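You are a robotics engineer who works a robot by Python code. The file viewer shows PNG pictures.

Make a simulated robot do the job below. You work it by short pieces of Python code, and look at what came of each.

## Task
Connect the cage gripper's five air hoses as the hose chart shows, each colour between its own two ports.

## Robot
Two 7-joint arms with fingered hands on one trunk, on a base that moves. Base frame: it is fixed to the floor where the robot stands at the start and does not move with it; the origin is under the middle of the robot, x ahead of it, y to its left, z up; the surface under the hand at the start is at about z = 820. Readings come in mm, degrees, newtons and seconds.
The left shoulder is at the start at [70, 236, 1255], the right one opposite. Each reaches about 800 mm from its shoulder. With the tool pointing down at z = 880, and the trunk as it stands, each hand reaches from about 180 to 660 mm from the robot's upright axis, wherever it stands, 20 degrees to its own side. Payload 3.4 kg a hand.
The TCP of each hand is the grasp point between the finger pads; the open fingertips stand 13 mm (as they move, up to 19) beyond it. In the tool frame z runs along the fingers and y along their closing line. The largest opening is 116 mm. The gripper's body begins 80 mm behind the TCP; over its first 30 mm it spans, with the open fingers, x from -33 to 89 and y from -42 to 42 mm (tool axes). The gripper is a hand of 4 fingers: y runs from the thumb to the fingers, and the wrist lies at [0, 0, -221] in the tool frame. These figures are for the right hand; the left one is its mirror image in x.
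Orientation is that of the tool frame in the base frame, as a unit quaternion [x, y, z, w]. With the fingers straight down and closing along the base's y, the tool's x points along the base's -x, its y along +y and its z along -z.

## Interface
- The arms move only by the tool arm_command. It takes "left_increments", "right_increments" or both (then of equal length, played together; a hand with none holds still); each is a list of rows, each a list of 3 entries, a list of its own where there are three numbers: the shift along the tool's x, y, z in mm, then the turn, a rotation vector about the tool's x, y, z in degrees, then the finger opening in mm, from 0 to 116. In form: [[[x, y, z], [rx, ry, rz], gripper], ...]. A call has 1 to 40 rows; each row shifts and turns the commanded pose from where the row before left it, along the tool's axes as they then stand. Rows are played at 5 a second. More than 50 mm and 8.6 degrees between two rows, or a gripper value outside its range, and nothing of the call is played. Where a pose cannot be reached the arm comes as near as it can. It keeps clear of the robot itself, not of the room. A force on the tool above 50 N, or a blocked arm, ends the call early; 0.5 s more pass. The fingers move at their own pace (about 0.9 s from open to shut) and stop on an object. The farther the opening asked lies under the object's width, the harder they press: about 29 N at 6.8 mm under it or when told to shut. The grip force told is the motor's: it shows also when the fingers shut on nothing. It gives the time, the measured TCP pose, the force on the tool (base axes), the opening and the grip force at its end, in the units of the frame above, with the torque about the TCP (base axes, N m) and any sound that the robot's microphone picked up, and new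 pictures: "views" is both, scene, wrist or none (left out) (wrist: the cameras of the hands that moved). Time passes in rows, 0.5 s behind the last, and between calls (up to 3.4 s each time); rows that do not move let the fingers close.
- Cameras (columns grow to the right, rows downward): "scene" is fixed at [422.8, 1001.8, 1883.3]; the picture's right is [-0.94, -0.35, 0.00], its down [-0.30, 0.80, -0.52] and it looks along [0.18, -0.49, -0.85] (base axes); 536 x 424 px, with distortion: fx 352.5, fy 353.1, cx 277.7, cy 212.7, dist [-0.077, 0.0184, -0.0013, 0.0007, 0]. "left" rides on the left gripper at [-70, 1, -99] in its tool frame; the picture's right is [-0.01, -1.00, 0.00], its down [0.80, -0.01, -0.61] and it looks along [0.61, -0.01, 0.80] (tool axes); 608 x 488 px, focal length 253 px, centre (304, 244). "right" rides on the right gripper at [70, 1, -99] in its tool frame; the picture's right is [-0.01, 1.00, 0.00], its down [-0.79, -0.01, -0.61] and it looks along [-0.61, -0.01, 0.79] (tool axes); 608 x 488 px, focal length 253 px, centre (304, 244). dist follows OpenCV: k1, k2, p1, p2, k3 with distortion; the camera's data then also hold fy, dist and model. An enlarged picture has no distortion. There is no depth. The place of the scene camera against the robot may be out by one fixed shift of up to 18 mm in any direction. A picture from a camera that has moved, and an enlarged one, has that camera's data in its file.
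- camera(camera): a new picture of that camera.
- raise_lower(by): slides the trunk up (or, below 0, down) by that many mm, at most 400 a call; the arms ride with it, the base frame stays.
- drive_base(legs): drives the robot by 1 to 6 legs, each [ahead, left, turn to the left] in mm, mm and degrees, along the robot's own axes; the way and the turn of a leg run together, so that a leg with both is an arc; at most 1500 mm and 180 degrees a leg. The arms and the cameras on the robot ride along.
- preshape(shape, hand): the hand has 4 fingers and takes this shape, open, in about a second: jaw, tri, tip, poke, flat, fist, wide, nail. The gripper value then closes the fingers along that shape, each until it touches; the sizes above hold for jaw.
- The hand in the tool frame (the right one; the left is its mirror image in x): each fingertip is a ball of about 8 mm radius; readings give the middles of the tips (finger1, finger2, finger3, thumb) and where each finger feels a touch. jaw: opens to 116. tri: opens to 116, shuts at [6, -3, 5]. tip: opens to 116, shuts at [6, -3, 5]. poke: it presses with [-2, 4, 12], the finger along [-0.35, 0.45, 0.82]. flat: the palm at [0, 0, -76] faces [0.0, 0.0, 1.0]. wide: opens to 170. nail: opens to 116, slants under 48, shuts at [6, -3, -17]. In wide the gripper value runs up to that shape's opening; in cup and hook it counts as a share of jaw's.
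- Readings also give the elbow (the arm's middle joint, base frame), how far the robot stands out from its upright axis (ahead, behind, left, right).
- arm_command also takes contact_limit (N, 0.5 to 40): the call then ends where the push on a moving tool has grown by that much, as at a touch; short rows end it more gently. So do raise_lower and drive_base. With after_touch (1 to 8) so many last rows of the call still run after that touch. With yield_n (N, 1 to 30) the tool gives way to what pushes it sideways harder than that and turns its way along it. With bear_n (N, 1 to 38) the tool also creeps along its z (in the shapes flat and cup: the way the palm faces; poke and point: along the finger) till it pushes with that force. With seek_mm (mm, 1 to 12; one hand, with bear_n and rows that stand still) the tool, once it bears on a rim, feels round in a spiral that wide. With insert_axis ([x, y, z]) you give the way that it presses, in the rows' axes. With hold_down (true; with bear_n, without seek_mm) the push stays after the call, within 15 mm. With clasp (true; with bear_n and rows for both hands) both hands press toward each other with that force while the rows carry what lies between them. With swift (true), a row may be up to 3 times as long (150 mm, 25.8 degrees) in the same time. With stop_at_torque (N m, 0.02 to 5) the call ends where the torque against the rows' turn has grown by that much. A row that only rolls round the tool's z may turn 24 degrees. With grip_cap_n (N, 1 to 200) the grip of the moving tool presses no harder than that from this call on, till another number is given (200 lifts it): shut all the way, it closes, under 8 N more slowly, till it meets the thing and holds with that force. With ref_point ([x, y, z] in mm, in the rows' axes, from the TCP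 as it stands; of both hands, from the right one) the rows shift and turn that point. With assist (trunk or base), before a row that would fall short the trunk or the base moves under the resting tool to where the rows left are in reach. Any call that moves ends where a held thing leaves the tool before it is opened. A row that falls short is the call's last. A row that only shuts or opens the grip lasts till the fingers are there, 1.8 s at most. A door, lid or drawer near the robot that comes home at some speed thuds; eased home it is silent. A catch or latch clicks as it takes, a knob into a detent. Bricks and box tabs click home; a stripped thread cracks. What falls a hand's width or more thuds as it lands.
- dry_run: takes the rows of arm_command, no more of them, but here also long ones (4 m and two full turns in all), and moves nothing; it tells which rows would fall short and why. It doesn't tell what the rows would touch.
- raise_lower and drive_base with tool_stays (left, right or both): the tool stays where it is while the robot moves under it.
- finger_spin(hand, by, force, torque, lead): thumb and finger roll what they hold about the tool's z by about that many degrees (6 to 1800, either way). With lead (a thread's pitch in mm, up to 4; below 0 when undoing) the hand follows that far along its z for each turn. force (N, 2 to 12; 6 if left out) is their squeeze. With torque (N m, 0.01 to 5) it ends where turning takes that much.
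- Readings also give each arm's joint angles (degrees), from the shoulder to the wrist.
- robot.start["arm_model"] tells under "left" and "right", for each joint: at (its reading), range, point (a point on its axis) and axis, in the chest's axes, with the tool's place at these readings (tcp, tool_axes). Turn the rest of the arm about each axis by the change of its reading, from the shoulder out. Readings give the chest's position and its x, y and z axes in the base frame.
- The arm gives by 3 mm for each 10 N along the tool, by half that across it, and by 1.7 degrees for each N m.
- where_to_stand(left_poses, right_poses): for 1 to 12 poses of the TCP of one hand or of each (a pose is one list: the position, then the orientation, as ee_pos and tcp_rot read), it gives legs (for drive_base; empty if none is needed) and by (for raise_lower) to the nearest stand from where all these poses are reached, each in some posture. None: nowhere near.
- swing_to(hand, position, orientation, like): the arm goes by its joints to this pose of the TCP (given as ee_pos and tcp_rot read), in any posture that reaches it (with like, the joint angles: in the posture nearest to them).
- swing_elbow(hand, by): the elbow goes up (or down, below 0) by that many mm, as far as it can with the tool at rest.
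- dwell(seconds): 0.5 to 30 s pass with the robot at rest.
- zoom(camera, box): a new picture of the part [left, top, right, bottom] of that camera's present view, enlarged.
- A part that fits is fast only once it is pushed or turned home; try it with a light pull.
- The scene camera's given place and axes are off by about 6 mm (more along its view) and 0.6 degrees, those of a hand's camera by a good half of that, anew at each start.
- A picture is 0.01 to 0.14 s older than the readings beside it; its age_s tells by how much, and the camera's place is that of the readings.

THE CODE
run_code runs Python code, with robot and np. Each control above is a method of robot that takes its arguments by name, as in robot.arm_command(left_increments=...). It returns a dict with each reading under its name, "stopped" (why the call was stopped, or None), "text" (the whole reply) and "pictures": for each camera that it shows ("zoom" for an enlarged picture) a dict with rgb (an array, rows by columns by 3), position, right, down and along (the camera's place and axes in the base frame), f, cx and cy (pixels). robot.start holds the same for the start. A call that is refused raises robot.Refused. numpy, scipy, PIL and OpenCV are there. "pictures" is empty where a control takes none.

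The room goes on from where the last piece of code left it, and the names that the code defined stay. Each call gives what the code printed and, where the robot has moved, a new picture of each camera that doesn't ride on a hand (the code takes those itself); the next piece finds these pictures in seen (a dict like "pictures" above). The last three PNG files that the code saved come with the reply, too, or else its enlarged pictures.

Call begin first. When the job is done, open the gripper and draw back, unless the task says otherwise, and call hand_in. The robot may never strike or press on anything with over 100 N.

Request:
begin()

```text
The code runs in /workdir/runs/start0.
time: 0.0
left_ee_pos: [346.1, 369.6, 1175.7]
left_tcp_rot: [0.001, 1.0, -0.001, -0.002]
left_wrist_force: [-0.3, 0.4, 0.0]
left_torque: [0.0, 0.06, -0.01]
left_finger_gap: 115.8
left_grasp_force: 0.0
left_shape: jaw
left_fingertips: [[-18.4, 66.1, 5.5], [18.5, 66.6, 5.4], [19.6, -65.8, 4.6], [-19.7, -65.7, 4.9]]
left_joint angles: [77.4, 87.4, -48.9, 121.0, -75.0, 114.5, -53.3]
left_elbow: [107.1, 510.0, 1265.2]
right_ee_pos: [408.3, 50.9, 1278.0]
right_tcp_rot: [0.0, 1.0, 0.0, 0.0]
right_wrist_force: [0.4, 0.2, 0.2]
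right_torque: [0.05, -0.03, 0.01]
right_finger_gap: 115.8
right_grasp_force: 0.0
right_shape: jaw
right_fingertips: [[18.7, 65.8, 5.3], [-18.9, 66.4, 5.3], [-18.1, -65.8, 4.7], [18.8, -66.3, 5.3]]
right_joint angles: [111.4, 0.2, -69.7, 70.7, 105.2, -115.2, -12.2]
right_elbow: [319.7, -209.3, 1364.0]
trunk travel left (down, up): [-762.0, 178.0]
robot x, y, heading: [1.6, 0.9, -0.2]
stands out: [451.0, 263.0, 575.0, 295.0]
chest position: [1.7, 3.2, 1255.2]
chest axes: [[1.0, 0.0, -0.0023], [0.0, 1.0, -0.0017], [0.0023, 0.0017, 1.0]]
at 0 s; pictures: scene
```

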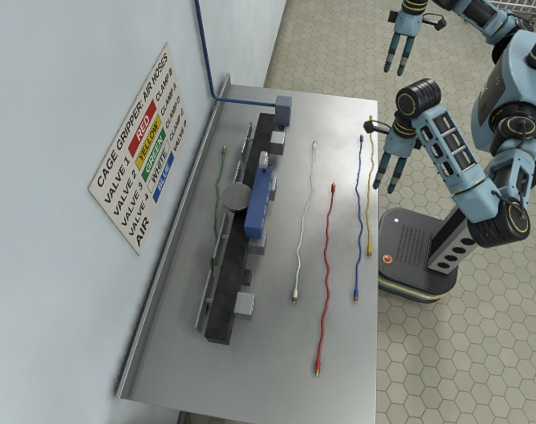

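```python
from PIL import Image
import json
def save(p,name):
    Image.fromarray(p['rgb']).save(name)
r=robot.zoom(camera='scene',box=[80,30,200,260]); print(r['text']); save(r['pictures']['zoom'],'z1.png')
r=robot.camera(camera='left'); print(r['text']); save(r['pictures']['left'],'l.png')
r=robot.camera(camera='right'); print(r['text']); save(r['pictures']['right'],'r.png')
print(robot.start.keys())
print(robot.start['arm_model'])
```

```text
1.77 times; it has an f, cx and cy of its own
taken
taken
dict_keys(['stopped', 'text', 'time', 'left_ee_pos', 'left_tcp_rot', 'left_wrist_force', 'left_torque', 'left_finger_gap', 'left_grasp_force', 'left_shape', 'left_fingertips', 'left_joint angles', 'left_elbow', 'right_ee_pos', 'right_tcp_rot', 'right_wrist_force', 'right_torque', 'right_finger_gap', 'right_grasp_force', 'right_shape', 'right_fingertips', 'right_joint angles', 'right_elbow', 'trunk travel left (down, up)', 'robot x, y, heading', 'stands out', 'chest position', 'chest axes', 'pictures', 'arm_model'])
{'left': {'at': [77.42, 87.35, -48.88, 120.99, -74.96, 114.48, -53.32], 'range': [[-66.0, 170.0], [-23.0, 147.0], [-147.0, 147.0], [2.0, 144.0], [-164.0, 164.0], [-115.0, 115.0], [-172.0, 172.0]], 'point': [[67.1, 167.1, 0.5], [67.1, 234.0, 0.6], [70.8, 316.0, 0.0], [104.6, 506.2, 12.1], [189.4, 477.3, 59.4], [339.7, 364.8, 145.2], [339.9, 365.0, 90.2]], 'axis': [[0.0, -1.0, -0.0017], [0.2156, -0.0016, 0.9765], [-0.0451, -0.9989, 0.0083], [0.4791, -0.0289, -0.8773], [-0.7283, 0.5449, -0.4156], [0.5976, 0.8018, 0.0041], [-0.0035, -0.0025, 1.0]], 'slides': [False, False, False, False, False, False, False], 'tcp': [340.5, 365.4, -76.3], 'tool_axes': [[-1.0, 0.0002, -0.0035], [0.0002, 1.0, 0.0025], [0.0035, 0.0025, -1.0]]}, 'right': {'at': [111.42, 0.2, -69.72, 70.7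, 105.16, -115.19, -12.23], 'range': [[-66.0, 170.0], [-23.0, 147.0], [-147.0, 147.0], [2.0, 144.0], [-164.0, 164.0], [-115.0, 115.0], [-172.0, 172.0]], 'point': [[67.1, -171.3, 0.0], [67.1, -238.2, -0.2], [143.5, -238.5, 30.0], [318.0, -212.5, 109.6], [362.8, -135.7, 158.1], [402.0, 46.7, 246.5], [402.2, 46.8, 191.5]], 'axis': [[0.0, -1.0, -0.0017], [0.3673, 0.0016, -0.9301], [0.9301, -0.0042, 0.3673], [-0.3457, -0.3481, 0.8714], [0.1902, 0.8834, 0.4283], [0.9773, -0.2119, 0.003], [0.0036, 0.0022, -1.0]], 'slides': [False, False, False, False, False, False, False], 'tcp': [402.8, 47.1, 25.1], 'tool_axes': [[-1.0, 0.0001, -0.0036], [0.0001, 1.0, 0.0022], [0.0036, 0.0022, -1.0]]}}
at 0 s; pictures: z1.png, l.png, r.png
```

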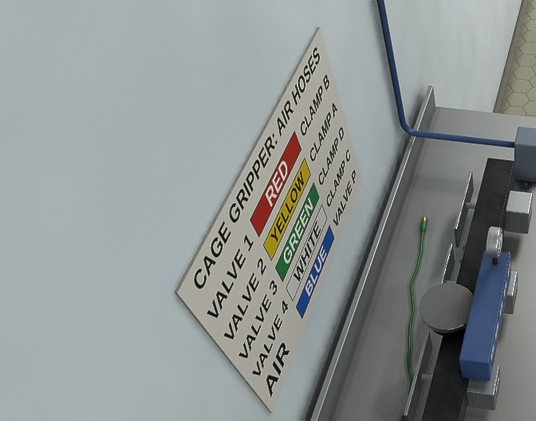

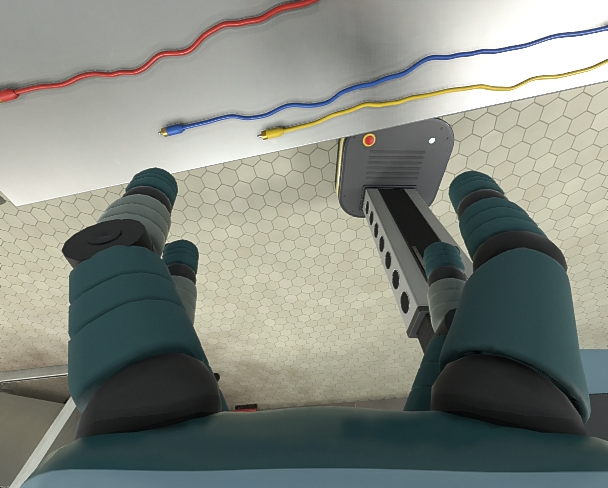

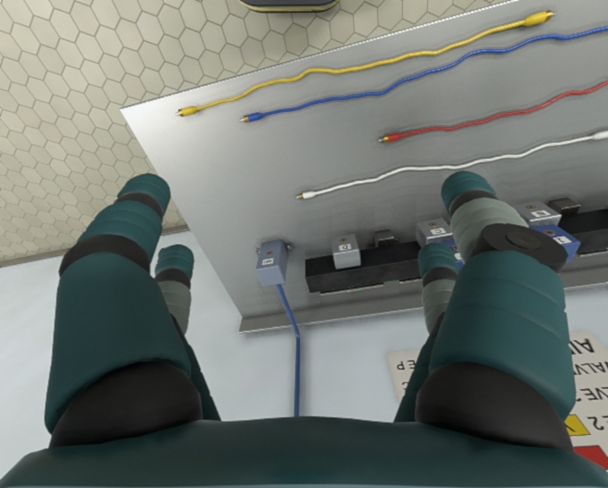

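```python
r=robot.zoom(camera='scene',box=[170,80,320,220]); print(r['text']); save(r['pictures']['zoom'],'z1.png')
r=robot.zoom(camera='scene',box=[170,210,320,350]); print(r['text']); save(r['pictures']['zoom'],'z2.png')
r=robot.zoom(camera='right',box=[240,170,440,320]); print(r['text']); save(r['pictures']['zoom'],'z3.png')
print({k:v for k,v in r['pictures']['zoom'].items() if k!='rgb'})
print({k:v for k,v in robot.start['pictures']['scene'].items() if k!='rgb'})
```

```text
2.96 times; it has an f, cx and cy of its own
2.95 times; it has an f, cx and cy of its own
3.04 times; it has an f, cx and cy of its own
{'position': array([ 338.3,   51.4, 1376.7]), 'right': array([ 0.0097,  1.    , -0.0023]), 'down': array([ 0.7951, -0.0063,  0.6065]), 'along': array([ 0.6064, -0.0077, -0.7951]), 'f': 768.0, 'cx': 194.6, 'cy': 241.0, 'age_s': 0.044}
{'position': array([ 422.8, 1001.8, 1883.3]), 'right': array([-0.9362, -0.3515,  0.    ]), 'down': array([-0.3003,  0.7997, -0.5199]), 'along': array([ 0.1827, -0.4867, -0.8542]), 'f': 352.5, 'cx': 277.7, 'cy': 212.7, 'fy': 353.1, 'dist': array([-0.077 ,  0.0184, -0.0013,  0.0007,  0.    ]), 'model': 'radial', 'age_s': 0.083}
at 0 s; pictures: z1.png, z2.png, z3.png
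```

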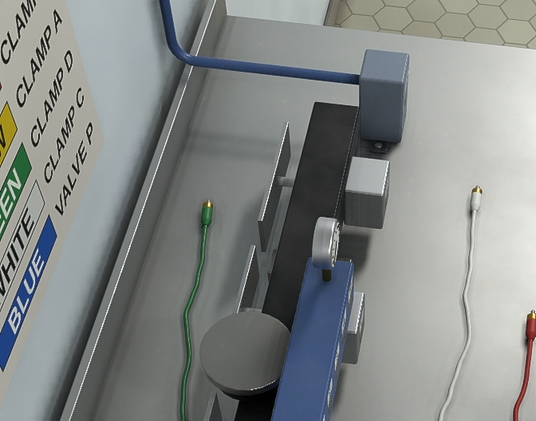

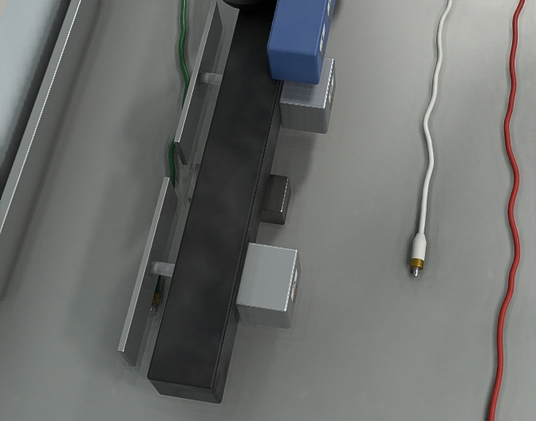

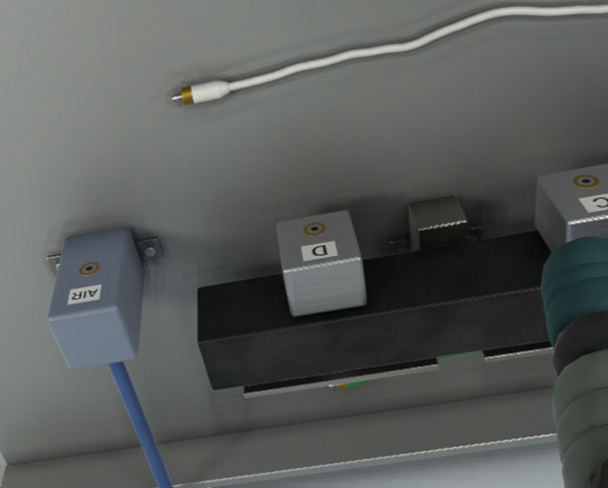

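```python
import cv2
from scipy.spatial.transform import Rotation as Rot
np.set_printoptions(precision=2,suppress=True,linewidth=150)
def ray(p,u,v):
    fx=p['f']; fy=p.get('fy',fx)
    if 'dist' in p and p['dist'] is not None and np.any(p['dist']):
        K=np.array([[fx,0,p['cx']],[0,fy,p['cy']],[0,0,1.]])
        x,y=cv2.undistortPoints(np.array([[[u,v]]],float),K,np.array(p['dist'],float))[0,0]
    else:
        x=(u-p['cx'])/fx; y=(v-p['cy'])/fy
    d=np.array(p['right'])*x+np.array(p['down'])*y+np.array(p['along'])
    return np.array(p['position'],float),d/np.linalg.norm(d)
def onz(p,u,v,z):
    o,d=ray(p,u,v); return o+d*(z-o[2])/d[2]
def onplane(p,u,v,P,n):
    o,d=ray(p,u,v); return o+d*np.dot(np.array(P)-o,n)/np.dot(d,n)
def proj(p,P):
    q=np.array(P,float)-p['position']
    x=q@p['right']/(q@p['along']); y=q@p['down']/(q@p['along'])
    if 'dist' in p and p['dist'] is not None and np.any(p['dist']):
        k1,k2,p1,p2,k3=p['dist']; r2=x*x+y*y; f=1+k1*r2+k2*r2*r2+k3*r2**3
        x,y=x*f+2*p1*x*y+p2*(r2+2*x*x), y*f+p1*(r2+2*y*y)+2*p2*x*y
    return np.array([p['cx']+p['f']*x,p['cy']+p.get('fy',p['f'])*y])
def tri(obs):
    A=np.zeros((3,3));b=np.zeros(3);R=[]
    for p,u,v in obs:
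        o,d=ray(p,u,v);M=np.eye(3)-np.outer(d,d);A+=M;b+=M@o;R.append((o,M))
    X=np.linalg.solve(A,b)
    return X,[round(float(np.linalg.norm(M@(X-o))),2) for o,M in R]
S0=robot.start['pictures']['scene']
for n,(u,v) in dict(tfl=(376,423),tfr=(378,101),tbr=(230,85),tbl=(128,398),y1=(371,117),y2=(369,256),b1=(362,136),b2=(356,301),r1=(334,184),r2=(317,374),w1=(315,142),w2=(294,302),g1=(224,146),g2=(208,313)).items():
    print(n,onz(S0,u,v,826))
R0=robot.camera(camera='right')['pictures']['right']
L0=robot.camera(camera='left')['pictures']['left']
print(tri([(S0,371,117),(R0,178,113)]),tri([(S0,362,136),(R0,242,120)]),tri([(S0,334,184),(R0,379,140)]),tri([(S0,315,142),(R0,297,197)]))
print(tri([(L0,258,136),(R0,553,14)]))
print({k:v for k,v in L0.items() if k!='rgb'})
```

```text
tfl [177.92 916.34 826.  ]
tfr [ 436.96 -295.45  826.  ]
tbr [1092.15 -161.26  826.  ]
tbl [ 824.04 1098.27  826.  ]
y1 [ 444.62 -185.2   826.  ]
y2 [309.59 449.76 826.  ]
b1 [455.56 -63.52 826.  ]
b2 [312.44 611.74 826.  ]
r1 [497.47 209.95 826.  ]
r2 [361.88 852.89 826.  ]
w1 [625.36  36.45 826.  ]
w2 [490.11 680.73 826.  ]
g1 [958.59 183.86 826.  ]
g2 [721.58 804.95 826.  ]
(array([ 440.98, -211.62,  800.51]), [4.39, 4.39]) (array([452.83, -79.51, 808.67]), [3.4, 3.4]) (array([493.4 , 206.42, 819.15]), [4.67, 4.67]) (array([624.53,  29.3 , 815.87]), [2.99, 2.99])
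(array([298.25, 446.7 , 831.84]), [3.79, 3.79])
{'position': array([ 414.8,  370.8, 1273.6]), 'right': array([ 0.01, -1.  ,  0.  ]), 'down': array([-0.79, -0.01,  0.61]), 'along': array([-0.61, -0.01, -0.79]), 'f': 252.6, 'cx': 304.0, 'cy': 244.0, 'age_s': 0.018}
at 0 s; pictures: none, as the robot has not moved
```

```python
ST=dict(robot.start)
GR={'left':116,'right':116}
def upd(r):
    for k,v in r.items():
        if k not in('pictures',): ST[k]=v
    return r
def pose(h): return np.array(ST[h+'_ee_pos'],float), Rot.from_quat(ST[h+'_tcp_rot'])
TH=np.radians(13.)
def Rz(d): return Rot.from_euler('z',d,degrees=True)
def T2B(p): return Rz(np.degrees(TH)).apply(np.array(p,float))
def B2T(p): return Rz(np.degrees(TH)).inv().apply(np.array(p,float))
RD=Rot.from_quat([0,1,0,0])
def ori(pitch=0,yaw=0,spin=0,roll=0):
    # table frame: tool down, spun about vertical by spin, pitched forward, rolled, then yawed
    return Rz(np.degrees(TH)+yaw)*Rot.from_euler('x',roll,degrees=True)*Rot.from_euler('y',-pitch,degrees=True)*Rz(spin)*RD
def mkrows(p0,R0,wps,g,step=40,astep=7.5):
    rows=[]
    for w in wps:
        p1,R1=np.array(w[0],float),w[1]
        if R1 is None: R1=R0
        gg=w[2] if len(w)>2 and w[2] is not None else g
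        rv=(R0.inv()*R1).as_rotvec()
        n=max(1,int(np.ceil(max(np.linalg.norm(p1-p0)/step,np.degrees(np.linalg.norm(rv))/astep))))
        Rc=R0
        for i in range(n):
            rows.append([[float(x) for x in Rc.inv().apply((p1-p0)/n)],[float(x) for x in np.degrees(rv/n)],float(gg)])
            Rc=Rc*Rot.from_rotvec(rv/n)
        p0,R0,g=p1,R1,gg
    return rows,g
def stat(h):
    p,R=pose(h)
    print(h,'T',B2T(p),'gap',ST[h+'_finger_gap'],'gf',ST[h+'_grasp_force'],'F_T',B2T(ST[h+'_wrist_force']),'tq',B2T(ST[h+'_torque']),'j',np.round(ST[h+'_joint angles']),'stop',ST['stopped'],'t',ST['time'])
def path(h,wps,step=40,astep=7.5,dry=False,verbose=True,**kw):
    p0,R0=pose(h)
    rows,g=mkrows(p0,R0,wps,GR[h],step,astep)
    if dry:
        r=robot.dry_run(**{h+'_increments':rows[:40]}); print(r['text']); return r
    for i in range(0,len(rows),40):
        r=upd(robot.arm_command(**{h+'_increments':rows[i:i+40]},**kw))
        if r['stopped']: break
    GR[h]=g
    if verbose:
        stat(h)
        p,R=pose(h); w=wps[-1]
        Rt=[x[1] for x in wps if x[1] is not None]; Rt=Rt[-1] if Rt else R0
        print('   err',B2T(p-np.array(w[0])),'ang',round(np.degrees((R.inv()*Rt).magnitude()),2))
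        extra(r)
    return r
def extra(r):
    for l in r['text'].split('\n'):
        k=l.split(':')[0]
        if k not in robot.start or 'touch' in l: print('   >',l)
def mv(h,pT,R=None,g=None,**kw): return path(h,[(T2B(pT),R,g)],**kw)
def cam(c,name=None):
    p=robot.camera(camera=c)['pictures'][c]
    if name: save(p,name)
    return p
def zoom(c,box,name=None):
    p=robot.zoom(camera=c,box=[int(round(b)) for b in box])['pictures']['zoom']
    if name: save(p,name)
    return p
print(B2T(pose('right')[0]),B2T(pose('left')[0]))
mv('right',[480,-60,1120],ori(25),dry=True)
```

```text
[ 409.29  -42.25 1278.  ] [ 420.37  282.27 1175.7 ]
every row is in reach
right fingertips at the last pose, as now bent (base frame): [[450.0, 109.0, 1108.0], [484.0, 117.0, 1124.0], [514.0, -11.0, 1124.0], [480.0, -19.0, 1108.0]]
at 0 s; pictures: scene
```

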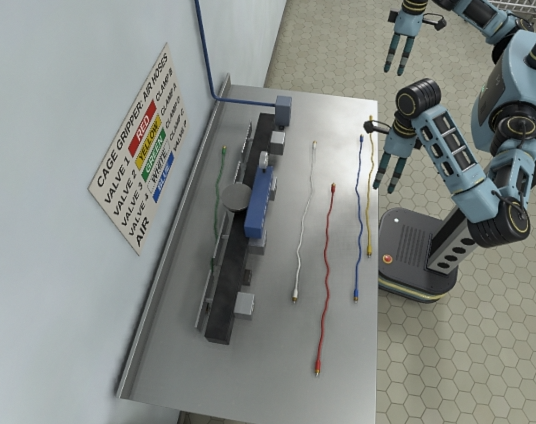

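```python
r=upd(robot.drive_base(legs=[[0,0,13.2],[0,240,0]])); print(r['text'])
stat('left');stat('right')
mv('right',[470,130,1080],ori(20))
P1=cam('right','r.png')
```

```text
time: 3.2
left_ee_pos: [199.9, 670.2, 1175.2]
left_tcp_rot: [-0.113, 0.994, -0.002, 0.0]
left_wrist_force: [0.2, 0.8, 0.1]
left_torque: [0.02, 0.03, 0.02]
left_finger_gap: 115.8
left_grasp_force: 0.0
left_shape: jaw
left_fingertips: [[-18.4, 66.1, 5.5], [18.5, 66.6, 5.4], [19.6, -65.8, 4.6], [-19.7, -65.7, 4.9]]
left_joint angles: [77.3, 87.4, -48.9, 120.9, -74.9, 114.4, -53.4]
left_elbow: [-63.1, 751.5, 1263.8]
right_ee_pos: [332.5, 375.2, 1277.4]
right_tcp_rot: [-0.114, 0.994, -0.001, -0.001]
right_wrist_force: [-0.2, -0.5, 0.1]
right_torque: [0.01, -0.02, 0.03]
right_finger_gap: 115.8
right_grasp_force: 0.1
right_shape: jaw
right_fingertips: [[18.7, 65.8, 5.3], [-18.9, 66.4, 5.3], [-18.1, -65.8, 4.7], [18.8, -66.3, 5.3]]
right_joint angles: [111.5, 0.1, -69.7, 70.6, 105.2, -115.3, -12.2]
right_elbow: [303.0, 99.4, 1362.6]
trunk travel left (down, up): [-762.0, 178.0]
robot x, y, heading: [-50.2, 233.7, 12.9]
stands out: [451.0, 263.0, 577.0, 293.0]
chest position: [-50.8, 235.1, 1255.5]
chest axes: [[0.9743, 0.225, -0.0022], [-0.2251, 0.9743, -0.0028], [0.0015, 0.0033, 1.0]]
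left T [ 345.54  608.06 1175.2 ] gap 115.8 gf 0.0 F_T [0.37 0.73 0.1 ] tq [0.03 0.02 0.02] j [ 77.  87. -49. 121. -75. 114. -53.] stop None t 3.2
right T [ 408.38  290.79 1277.4 ] gap 115.8 gf 0.1 F_T [-0.31 -0.44  0.1 ] tq [ 0.01 -0.02  0.03] j [ 112.    0.  -70.   71.  105. -115.  -12.] stop None t 3.2
right T [ 467.51  130.37 1081.9 ] gap 115.8 gf 0.0 F_T [ 0.03 -0.31  0.4 ] tq [ 0.01 -0.   -0.01] j [101.  42. -95. 118.  79. -83. -12.] stop None t 5.2
   err [-2.49  0.37  1.9 ] ang 0.27
   > right joints allow a turn about the tool's z of: [200.0, -160.0]
at 5 s; pictures: scene, r.png
```

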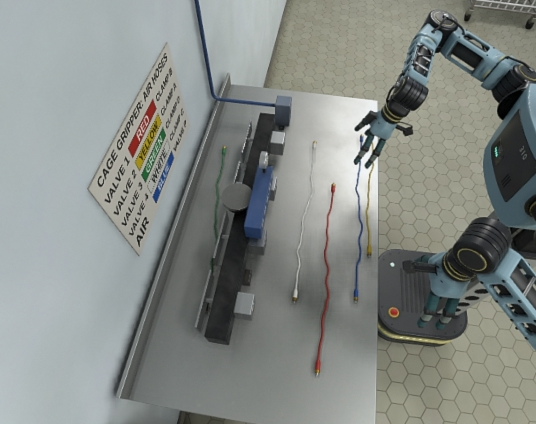

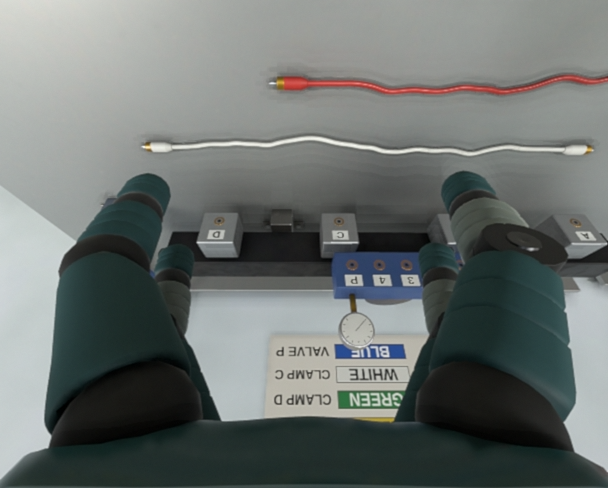

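```python
V={}
for nm,y in (('a',-80),('b',110),('c',280)):
    mv('right',[560,y,980],ori(25))
    V[nm]=cam('right',nm+'.png')
```

```text
right T [560.43 -79.71 979.2 ] gap 115.8 gf 0.1 F_T [-1.31  0.1  -0.5 ] tq [ 0.   -0.03  0.01] j [  89.   65. -102.  101.   70.  -58.  -46.] stop None t 8.1
   err [ 0.43  0.29 -0.8 ] ang 0.51
   > right joints allow a turn about the tool's z of: [220.0, -120.0]
right T [559.3  107.44 978.5 ] gap 115.8 gf 0.0 F_T [-0.02 -0.1   0.3 ] tq [-0.02 -0.01  0.05] j [  90.   38. -103.  100.   63.  -67.  -19.] stop None t 9.6
   err [-0.7  -2.56 -1.5 ] ang 0.13
   > right joints allow a turn about the tool's z of: [250.0, -160.0]
right T [558.7  279.07 980.6 ] gap 115.8 gf 0.1 F_T [-0.4   0.91  0.4 ] tq [ 0.01 -0.    0.01] j [ 86.   6. -98.  78.  63. -74. -12.] stop None t 11.9
   err [-1.3  -0.93  0.6 ] ang 0.4
   > right joints allow a turn about the tool's z of: [220.0, -160.0]
at 12 s; pictures: scene, a.png, b.png, c.png
```

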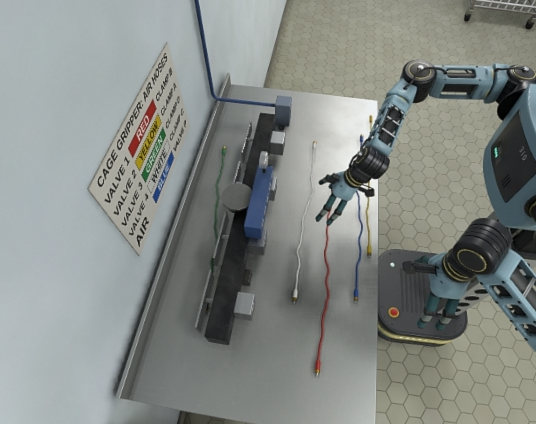

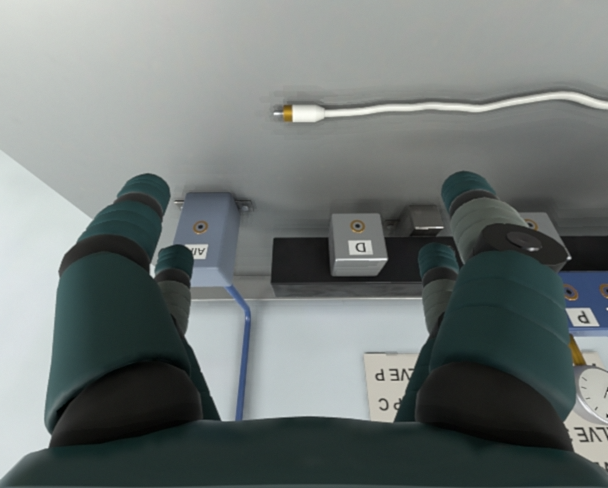

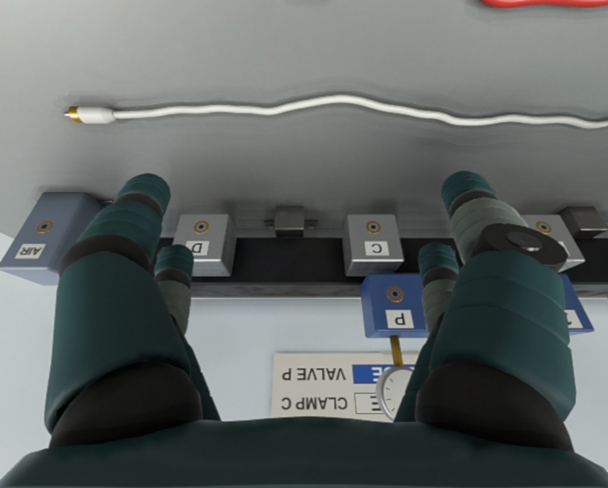

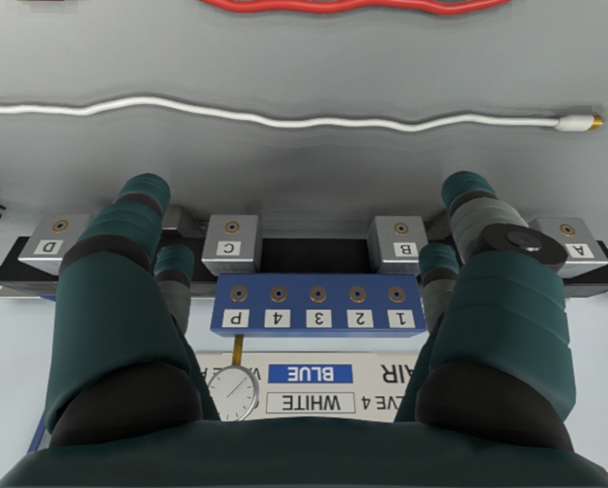

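```python
a,b,c=V['a'],V['b'],V['c']
obs={'AIR':[(a,200,227),(b,45,227)],
'D':[(a,357.5,227),(b,201.5,227),(c,60,226.5),(P1,220,221)],
'C':[(b,373.5,227),(c,232,227),(P1,339,221)],
'B':[(b,544,228),(c,401,229)],
'A':[(c,568,230),(P1,576,222)],
'P':[(a,570,292),(b,395,294),(c,239,293.5),(P1,352,265)],
'4':[(c,279,294),(P1,379.5,265)],
'3':[(c,318.5,294),(P1,407,265)]}
for k,o in obs.items():
    X,e=tri(o); print(k,B2T(X),e)
X,e=tri([(a,273,113),(b,64,114),(P1,141,147)]);print('white tip',B2T(X),e)
X,e=tri([(a,325,114),(b,115,115),(P1,172,147)]);print('white tail',B2T(X),e)
z=zoom('right',[200,200,440,350],'a.png')
z=zoom('right',[340,200,440,280],'b.png')
z=zoom('right',[520,85,608,160],'c.png')
```

```text
AIR [ 712.94 -207.91  877.98] [0.27, 0.27]
D [713.78 -17.79 880.45] [0.25, 0.78, 0.47, 0.99]
C [716.82 189.32 879.75] [0.19, 0.35, 0.47]
B [720.03 396.44 880.81] [0.14, 0.14]
A [719.11 599.38 882.98] [0.09, 0.09]
P [725.35 205.1  960.65] [0.8, 0.91, 0.65, 1.25]
4 [728.62 249.42 960.08] [0.42, 0.42]
3 [728.86 293.54 960.09] [0.46, 0.46]
white tip [ 599.16 -107.9   831.66] [1.02, 0.9, 1.83]
white tail [599.11 -61.7  833.5 ] [0.48, 0.84, 1.23]
at 12 s; pictures: a.png, b.png, c.png
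```

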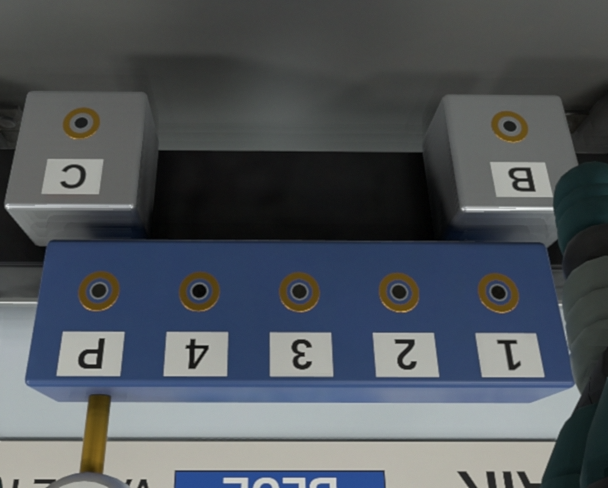

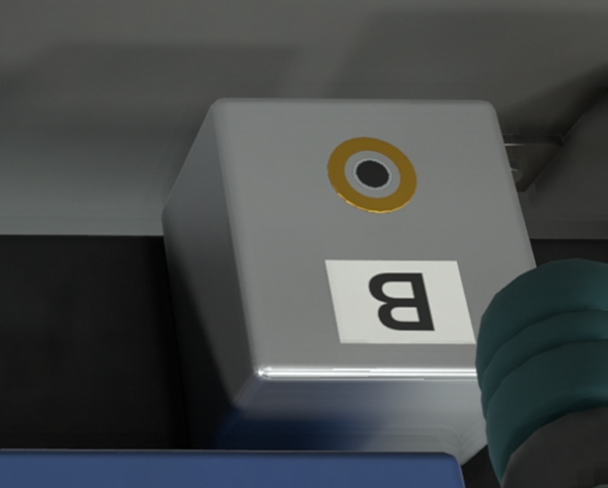

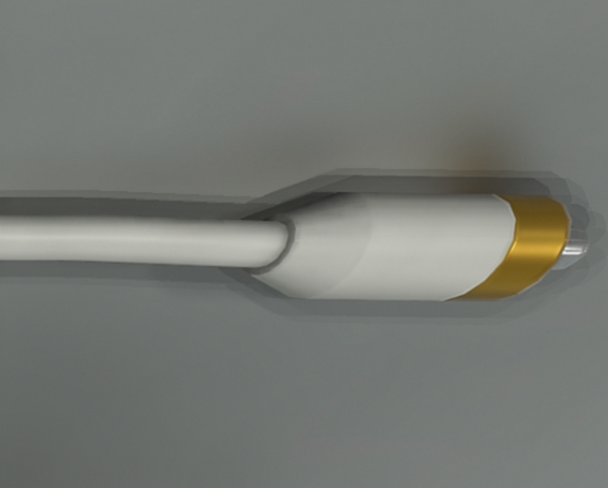

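```python
mv('right',[500,100,1000],ori(0))
def grip(h,g,n=1,**kw):
    r=upd(robot.arm_command(**{h+'_increments':[[[0,0,0],[0,0,0],float(g)]]*n},**kw)); GR[h]=g; return r
for sh,nm in (('tri','a'),('tip','b'),('jaw','c')):
    r=upd(robot.preshape(shape=sh,hand='right')); print(sh,r['right_fingertips'],r['right_finger_gap'])
    for g in (40,14):
        r=grip('right',g,2); print(g,r['right_fingertips'],r['right_finger_gap'])
    cam('right',nm+'.png')
```

```text
right T [500.67 103.73 999.6 ] gap 115.8 gf 0.1 F_T [ 0.58 -0.13 -0.4 ] tq [ 0.01 -0.    0.01] j [ 87.  36. -92.  93.  88. -86. -33.] stop None t 13.5
   err [ 0.67  3.73 -0.4 ] ang 0.55
   > right joints allow a turn about the tool's z of: [200.0, -130.0]
tri [[18.7, 65.8, 5.3], [-18.9, 66.4, 5.3], [-18.1, -65.8, 4.7], [18.8, -66.3, 5.3]] 115.8
40 [[19.5, 27.6, 4.8], [-18.8, 26.6, 5.2], [-19.0, -26.9, 4.9], [19.2, -27.5, 5.0]] 39.0
14 [[19.0, 14.4, 5.3], [-18.1, 15.2, 4.2], [-19.6, -14.7, 3.8], [18.9, -15.4, 5.0]] 14.0
tip [[19.0, 64.1, 4.8], [-19.1, 63.6, 4.6], [-19.1, -63.6, 4.4], [18.5, -64.9, 5.1]] 114.4
40 [[18.3, 26.5, 4.9], [-18.6, 27.4, 4.4], [-18.9, -27.1, 3.9], [18.2, -27.7, 5.0]] 38.0
14 [[18.9, 12.5, 4.1], [-19.2, 13.1, 4.4], [-18.7, -12.7, 3.9], [18.7, -14.0, 5.0]] 11.7
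jaw [[19.0, 63.8, 5.1], [-18.7, 64.6, 5.0], [-18.6, -63.7, 4.7], [19.0, -64.8, 4.0]] 114.8
40 [[18.6, 27.8, 5.0], [-19.4, 27.5, 4.9], [-19.2, -28.2, 5.1], [19.4, -27.8, 5.1]] 38.5
14 [[19.1, 13.2, 4.0], [-19.0, 13.0, 4.2], [-19.0, -12.4, 3.8], [18.8, -13.9, 4.2]] 13.4
at 26 s; pictures: scene, a.png, b.png, c.png
```

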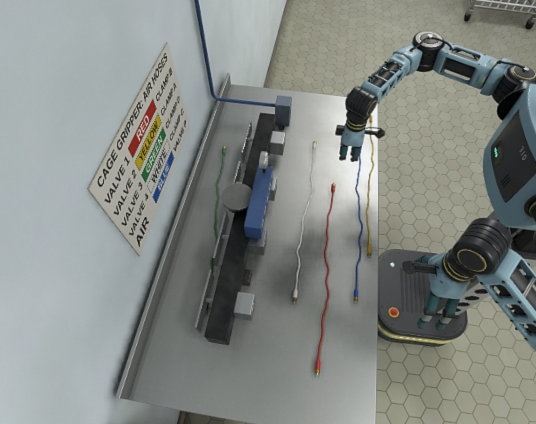

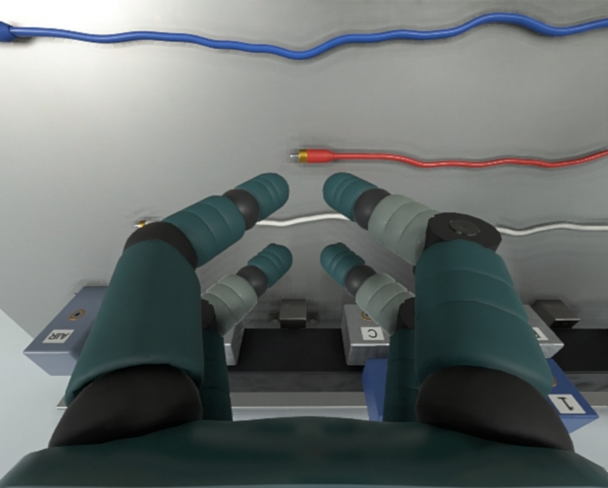

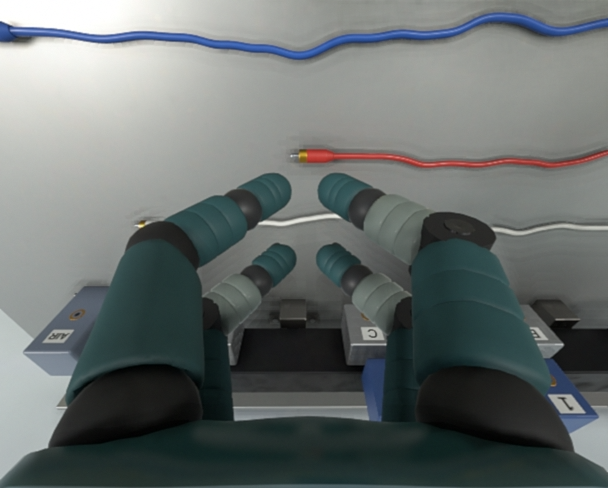

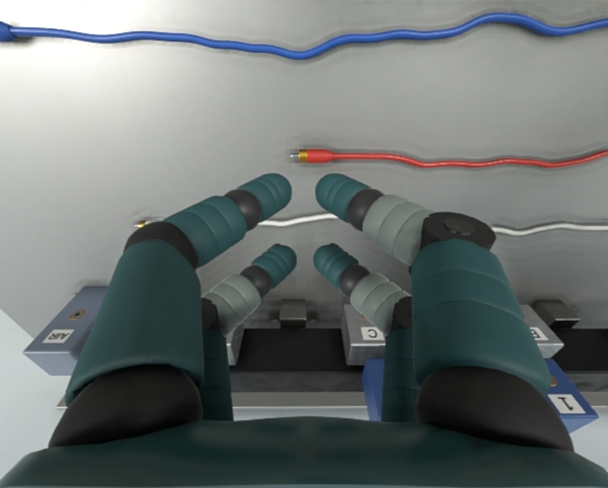

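```python
grip('right',116)
p,R=pose('left')
for s in (1,-1):
    path('left',[(T2B([300,620,1150]),ori(0,spin=90*s)),(T2B([250,650,1100]),ori(0,spin=180*s))],dry=True)
L0=cam('left','a.png')
```

```text
every row is in reach
left fingertips at the last pose, as now bent (base frame): [[92.0, 620.0, 1096.0], [129.0, 628.0, 1096.0], [99.0, 757.0, 1096.0], [62.0, 748.0, 1096.0]]
left hand would fall short: row 16, 17, 18, 19, 20, 21, 22, 23, 24, 25 (row 16: joint 7 at its end (1 is at the shoulder); short by 4.0 mm and 6.0 degrees; another posture of the arm reaches the last pose; with assist the robot looks for a place from which the rows are in reach)
left fingertips at the last pose, as now bent (base frame): [[92.0, 620.0, 1095.0], [129.0, 629.0, 1095.0], [100.0, 757.0, 1096.0], [62.0, 749.0, 1096.0]]
at 27 s; pictures: scene, a.png
```

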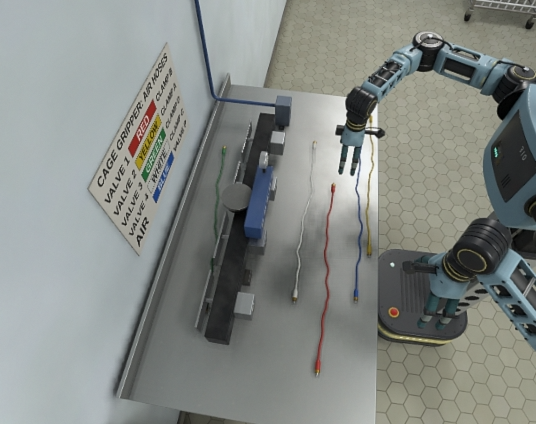

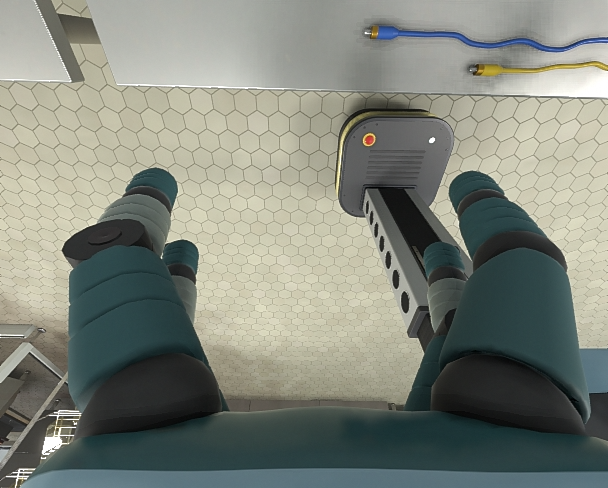

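```python
print('base front',B2T(onz(L0,395,110,250)),B2T(onz(L0,395,110,150)),'edge',B2T(onz(L0,395,92,826)),B2T(onz(L0,120,84,826)))
path('left',[(T2B([300,620,1150]),ori(0,spin=90)),(T2B([250,650,1100]),ori(0,spin=180))])
mv('left',[200,720,820],ori(0,spin=180),dry=True)
```

```text
base front [246.39 275.19 250.  ] [229.91 242.62 150.  ] edge [365.94 468.42 826.  ] [372.28 883.91 826.  ]
left T [ 247.92  649.78 1100.8 ] gap 115.8 gf 0.0 F_T [ 0.32 -0.38  0.  ] tq [0.   0.01 0.04] j [ 70. 125. -60. 139. -73.  90. 107.] stop None t 34.0
   err [-2.08 -0.22  0.8 ] ang 0.38
   > left joints allow a turn about the tool's z of: [280.0, -80.0]
every row is in reach
left fingertips at the last pose, as now bent (base frame): [[30.0, 680.0, 815.0], [67.0, 688.0, 815.0], [37.0, 817.0, 816.0], [0.0, 808.0, 816.0]]
at 34 s; pictures: scene
```

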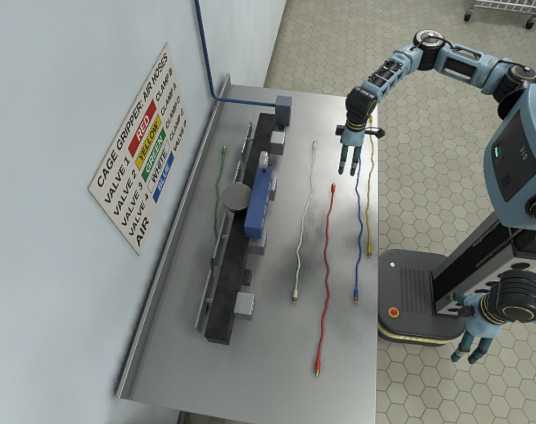

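```python
mv('left',[130,690,680],ori(0,spin=180,yaw=-25),dry=True)
mv('left',[130,690,680],ori(0,spin=180,yaw=-25))
L1=cam('left','a.png')
```

```text
every row is in reach
left fingertips at the last pose, as now bent (base frame): [[-61.0, 644.0, 674.0], [-23.0, 636.0, 674.0], [4.0, 765.0, 675.0], [-33.0, 773.0, 675.0]]
left T [128.39 693.49 677.5 ] gap 115.8 gf 0.0 F_T [ 1.03 -0.85 -0.4 ] tq [ 0.01 -0.02 -0.03] j [  39.   83. -122.   99. -154.   16.  134.] stop None t 37.1
   err [-1.61  3.49 -2.5 ] ang 0.37
   > left joints allow a turn about the tool's z of: [320.0, -40.0]
at 37 s; pictures: scene, a.png
```

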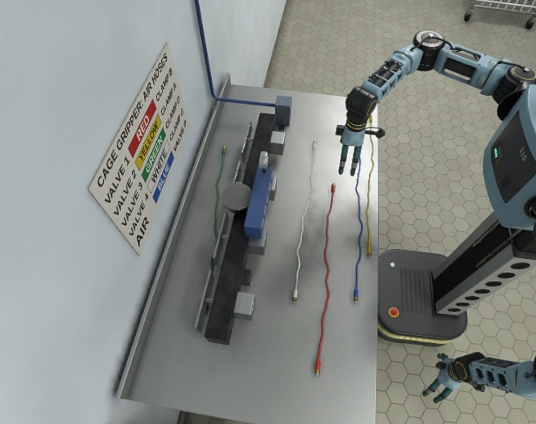

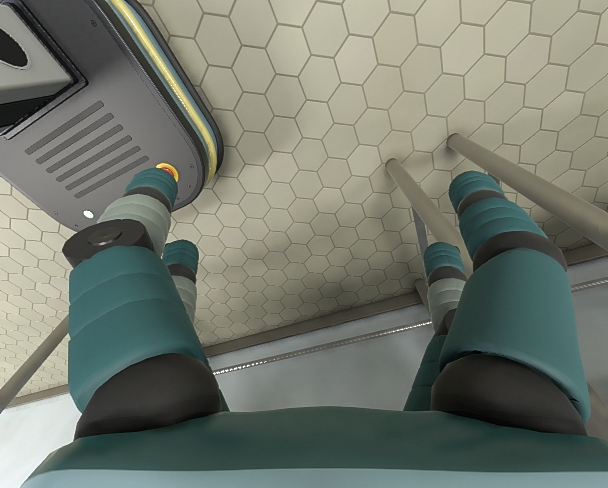

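```python
mv('left',[200,680,1050],ori(0,spin=180))
mv('left',[400,620,1120],ori(10,spin=180))
mv('right',[430,0,1120],ori(10))
r=upd(robot.drive_base(legs=[[130,0,0]])); print(r['robot x, y, heading'],r['stopped'],r['stands out'])
stat('left');stat('right')
mv('left',[790,600,1130],ori(0,spin=180),dry=True)
mv('right',[790,-30,1130],ori(0),dry=True)
```

```text
left T [ 203.07  676.87 1052.3 ] gap 115.8 gf 0.1 F_T [-0.49 -0.81  0.4 ] tq [0.   0.01 0.02] j [ 54. 142. -66. 142. -72.  68.  92.] stop None t 39.6
   err [ 3.07 -3.13  2.3 ] ang 0.23
   > left joints allow a turn about the tool's z of: [270.0, -80.0]
left T [ 397.45  621.73 1121.1 ] gap 115.8 gf 0.0 F_T [-0.17 -1.19 -0.5 ] tq [-0.   -0.02  0.  ] j [ 38.  94. -23. 122. -85.  93. 120.] stop None t 41.4
   err [-2.55  1.73  1.1 ] ang 0.4
   > left joints allow a turn about the tool's z of: [290.0, -50.0]
right T [ 430.62   -2.74 1120.3 ] gap 115.7 gf 0.2 F_T [ 0.11 -0.85 -0.5 ] tq [ 0.01 -0.01 -0.01] j [ 99.  66. -84. 122.  92. -94. -34.] stop None t 43.1
   err [ 0.62 -2.74  0.3 ] ang 0.33
   > right joints allow a turn about the tool's z of: [200.0, -130.0]
[74.1, 262.9, 13.0] None [462.0, 263.0, 575.0, 539.0]
left T [ 531.66  620.71 1120.1 ] gap 115.8 gf 0.1 F_T [ 0.3  -0.48  0.4 ] tq [ 0.   -0.03 -0.02] j [ 38.  93. -23. 122. -85.  93. 120.] stop None t 44.9
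right T [ 563.82   -1.47 1119.1 ] gap 115.7 gf 0.1 F_T [ 0.55  1.51 -0.3 ] tq [-0.02  0.    0.01] j [ 99.  66. -84. 122.  92. -95. -34.] stop None t 44.9
left hand would fall short: row 7 (row 7: the arm is stretched; short by 25.0 mm and 1.0 degrees; no clear posture reaches the last pose from here; it does with the base 100.0 mm ahead and 0.0 to the left; it does with the tool turned by [25.0, -16.0, 0.0] degrees about the base axes; with assist the robot looks for a place from which the rows are in reach)
left fingertips at the last pose, as now bent (base frame): [[629.0, 693.0, 1126.0], [666.0, 702.0, 1126.0], [636.0, 830.0, 1126.0], [599.0, 822.0, 1126.0]]
right hand would fall short: row 6 (row 6: the arm is stretched; short by 14.0 mm and 1.0 degrees; no clear posture reaches the last pose from here; it does with the base 100.0 mm ahead and 0.0 to the left; it does with the tool turned by [3.0, -15.0, 0.0] degrees about the base axes; with assist the robot looks for a place from which the rows are in reach)
right fingertips at the last pose, as now bent (base frame): [[741.0, 208.0, 1126.0], [778.0, 216.0, 1127.0], [808.0, 88.0, 1126.0], [771.0, 79.0, 1126.0]]
at 45 s; pictures: scene
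```

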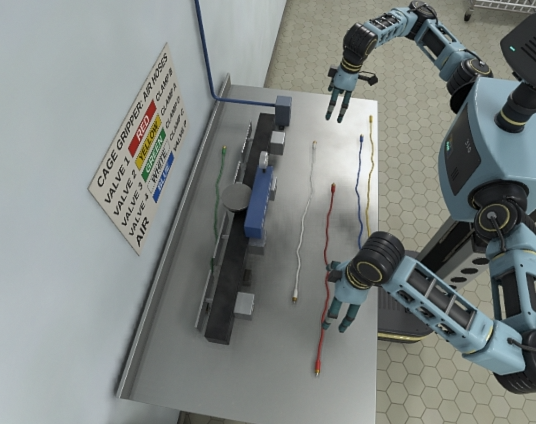

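```python
mv('right',[860,-20,1100],ori(22),dry=True)
mv('left',[860,600,1100],ori(22,spin=180),dry=True)
print('wall',B2T(onz(S0,128,398,826)),B2T(onz(S0,230,85,826)))
```

```text
every row is in reach
right fingertips at the last pose, as now bent (base frame): [[810.0, 234.0, 1090.0], [845.0, 242.0, 1104.0], [874.0, 113.0, 1104.0], [840.0, 106.0, 1089.0]]
left hand would fall short: row 9 (row 9: the arm is stretched; short by 9.0 mm and 0.0 degrees; no clear posture reaches the last pose from here; it does with the base 100.0 mm ahead and 0.0 to the left; it does with the tool turned by [3.0, -15.0, 0.0] degrees about the base axes; with assist the robot looks for a place from which the rows are in reach)
left fingertips at the last pose, as now bent (base frame): [[700.0, 710.0, 1089.0], [735.0, 718.0, 1104.0], [705.0, 846.0, 1104.0], [671.0, 839.0, 1090.0]]
wall [1049.98  884.75  826.  ] [1027.88 -402.81  826.  ]
at 45 s; pictures: scene
```

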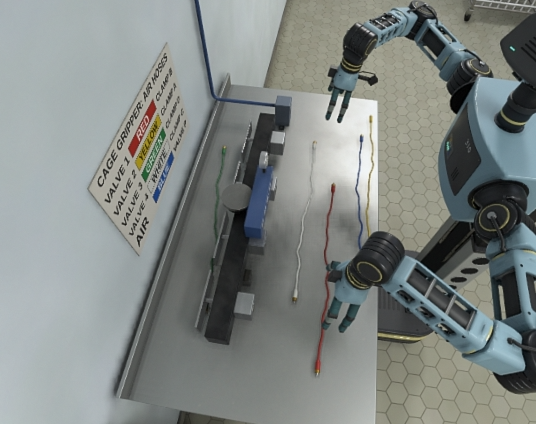

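```python
mv('right',[870,-20,1130],ori(22))
mv('left',[840,580,1130],ori(22,spin=180))
G1=cam('right','a.png'); G2=cam('left','b.png')
```

```text
right T [ 861.42  -20.71 1130.1 ] gap 115.7 gf 0.1 F_T [-0.28  0.58 -0.2 ] tq [ 0.03 -0.03  0.  ] j [ 97.  10. -85.  14.  84. -77. -85.] stop None t 47.5
   err [-8.58 -0.71  0.1 ] ang 0.24
   > right hand out of reach, approached as far as the arm can: row 8 (row 8: the arm is stretched; short by 8.0 mm and 0.0 degrees)
   > right joints allow a turn about the tool's z of: [260.0, -90.0]
left T [ 840.74  580.55 1129.8 ] gap 115.8 gf 0.0 F_T [ 0.31  0.44 -1.  ] tq [ 0.03  0.04 -0.05] j [  86.   24.  -46.   34. -129.   87.   92.] stop None t 49.6
   err [ 0.74  0.55 -0.2 ] ang 0.56
   > left joints allow a turn about the tool's z of: [260.0, -80.0]
at 50 s; pictures: scene, a.png, b.png
```

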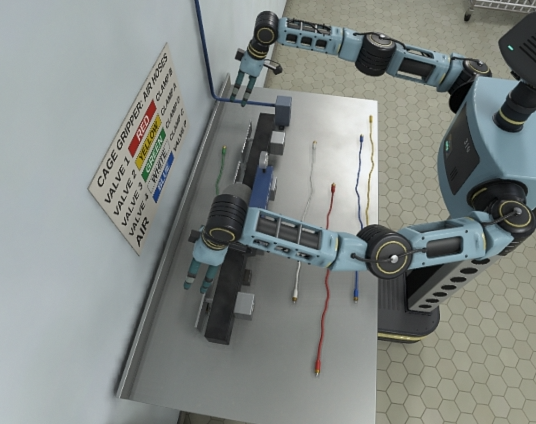

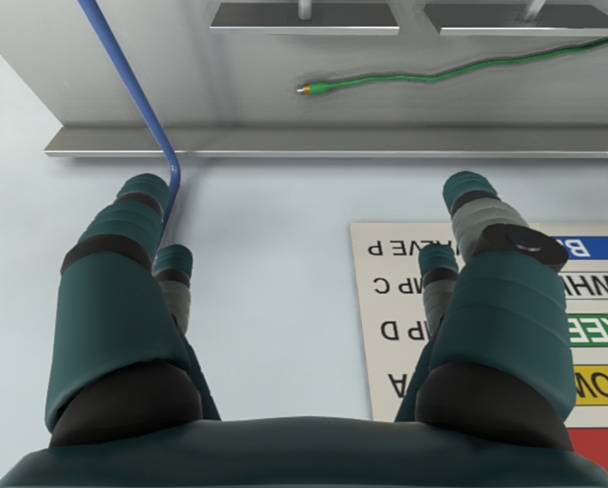

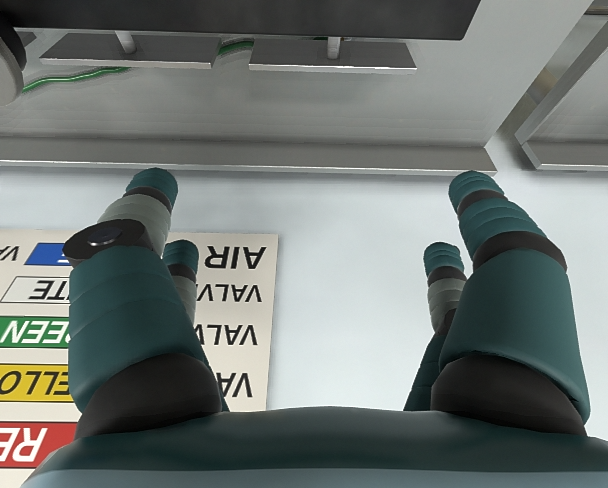

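```python
for u,v in ((297,90),(327,87),(430,77),(520,59),(600,43)): print(B2T(onz(G1,u,v,832)))
for u,v in ((22,88),(125,68),(220,50),(252,43)): print('L',B2T(onz(G2,u,v,830)))
print('lip',B2T(onz(G1,300,126,825)),B2T(onz(G2,300,138,825)))
print('plate corner',tri([(G1,210,28),(S0,251,122)]),B2T(tri([(G1,210,28),(S0,251,122)])[0]))
print('plate corner L',B2T(tri([(G2,416,70),(S0,195,328)])[0]))
print('beam corner L',B2T(tri([(G2,463,40),(S0,205,336)])[0]))
z=zoom('scene',[180,200,280,350],'a.png')
z=zoom('scene',[90,40,200,260],'b.png')
Image.open('b.png').rotate(-60,expand=True).save('b.png')
z=zoom('left',[0,0,440,130],'c.png')
```

```text
[953.   -30.59 832.  ]
[949.53  10.92 832.  ]
[938.45 147.88 832.  ]
[918.62 253.3  832.  ]
[902.67 338.1  832.  ]
L [931.51 185.57 830.  ]
L [904.68 345.03 830.  ]
L [883.26 475.01 830.  ]
L [875.61 515.83 830.  ]
lip [1012.73  -27.88  825.  ] [1009.79  573.14  825.  ]
plate corner (array([872.09,  86.12, 892.09]), [6.44, 6.44]) [ 869.11 -112.27  892.09]
plate corner L [879.36 691.91 909.36]
beam corner L [841.81 712.45 938.44]
at 50 s; pictures: a.png, b.png, c.png
```

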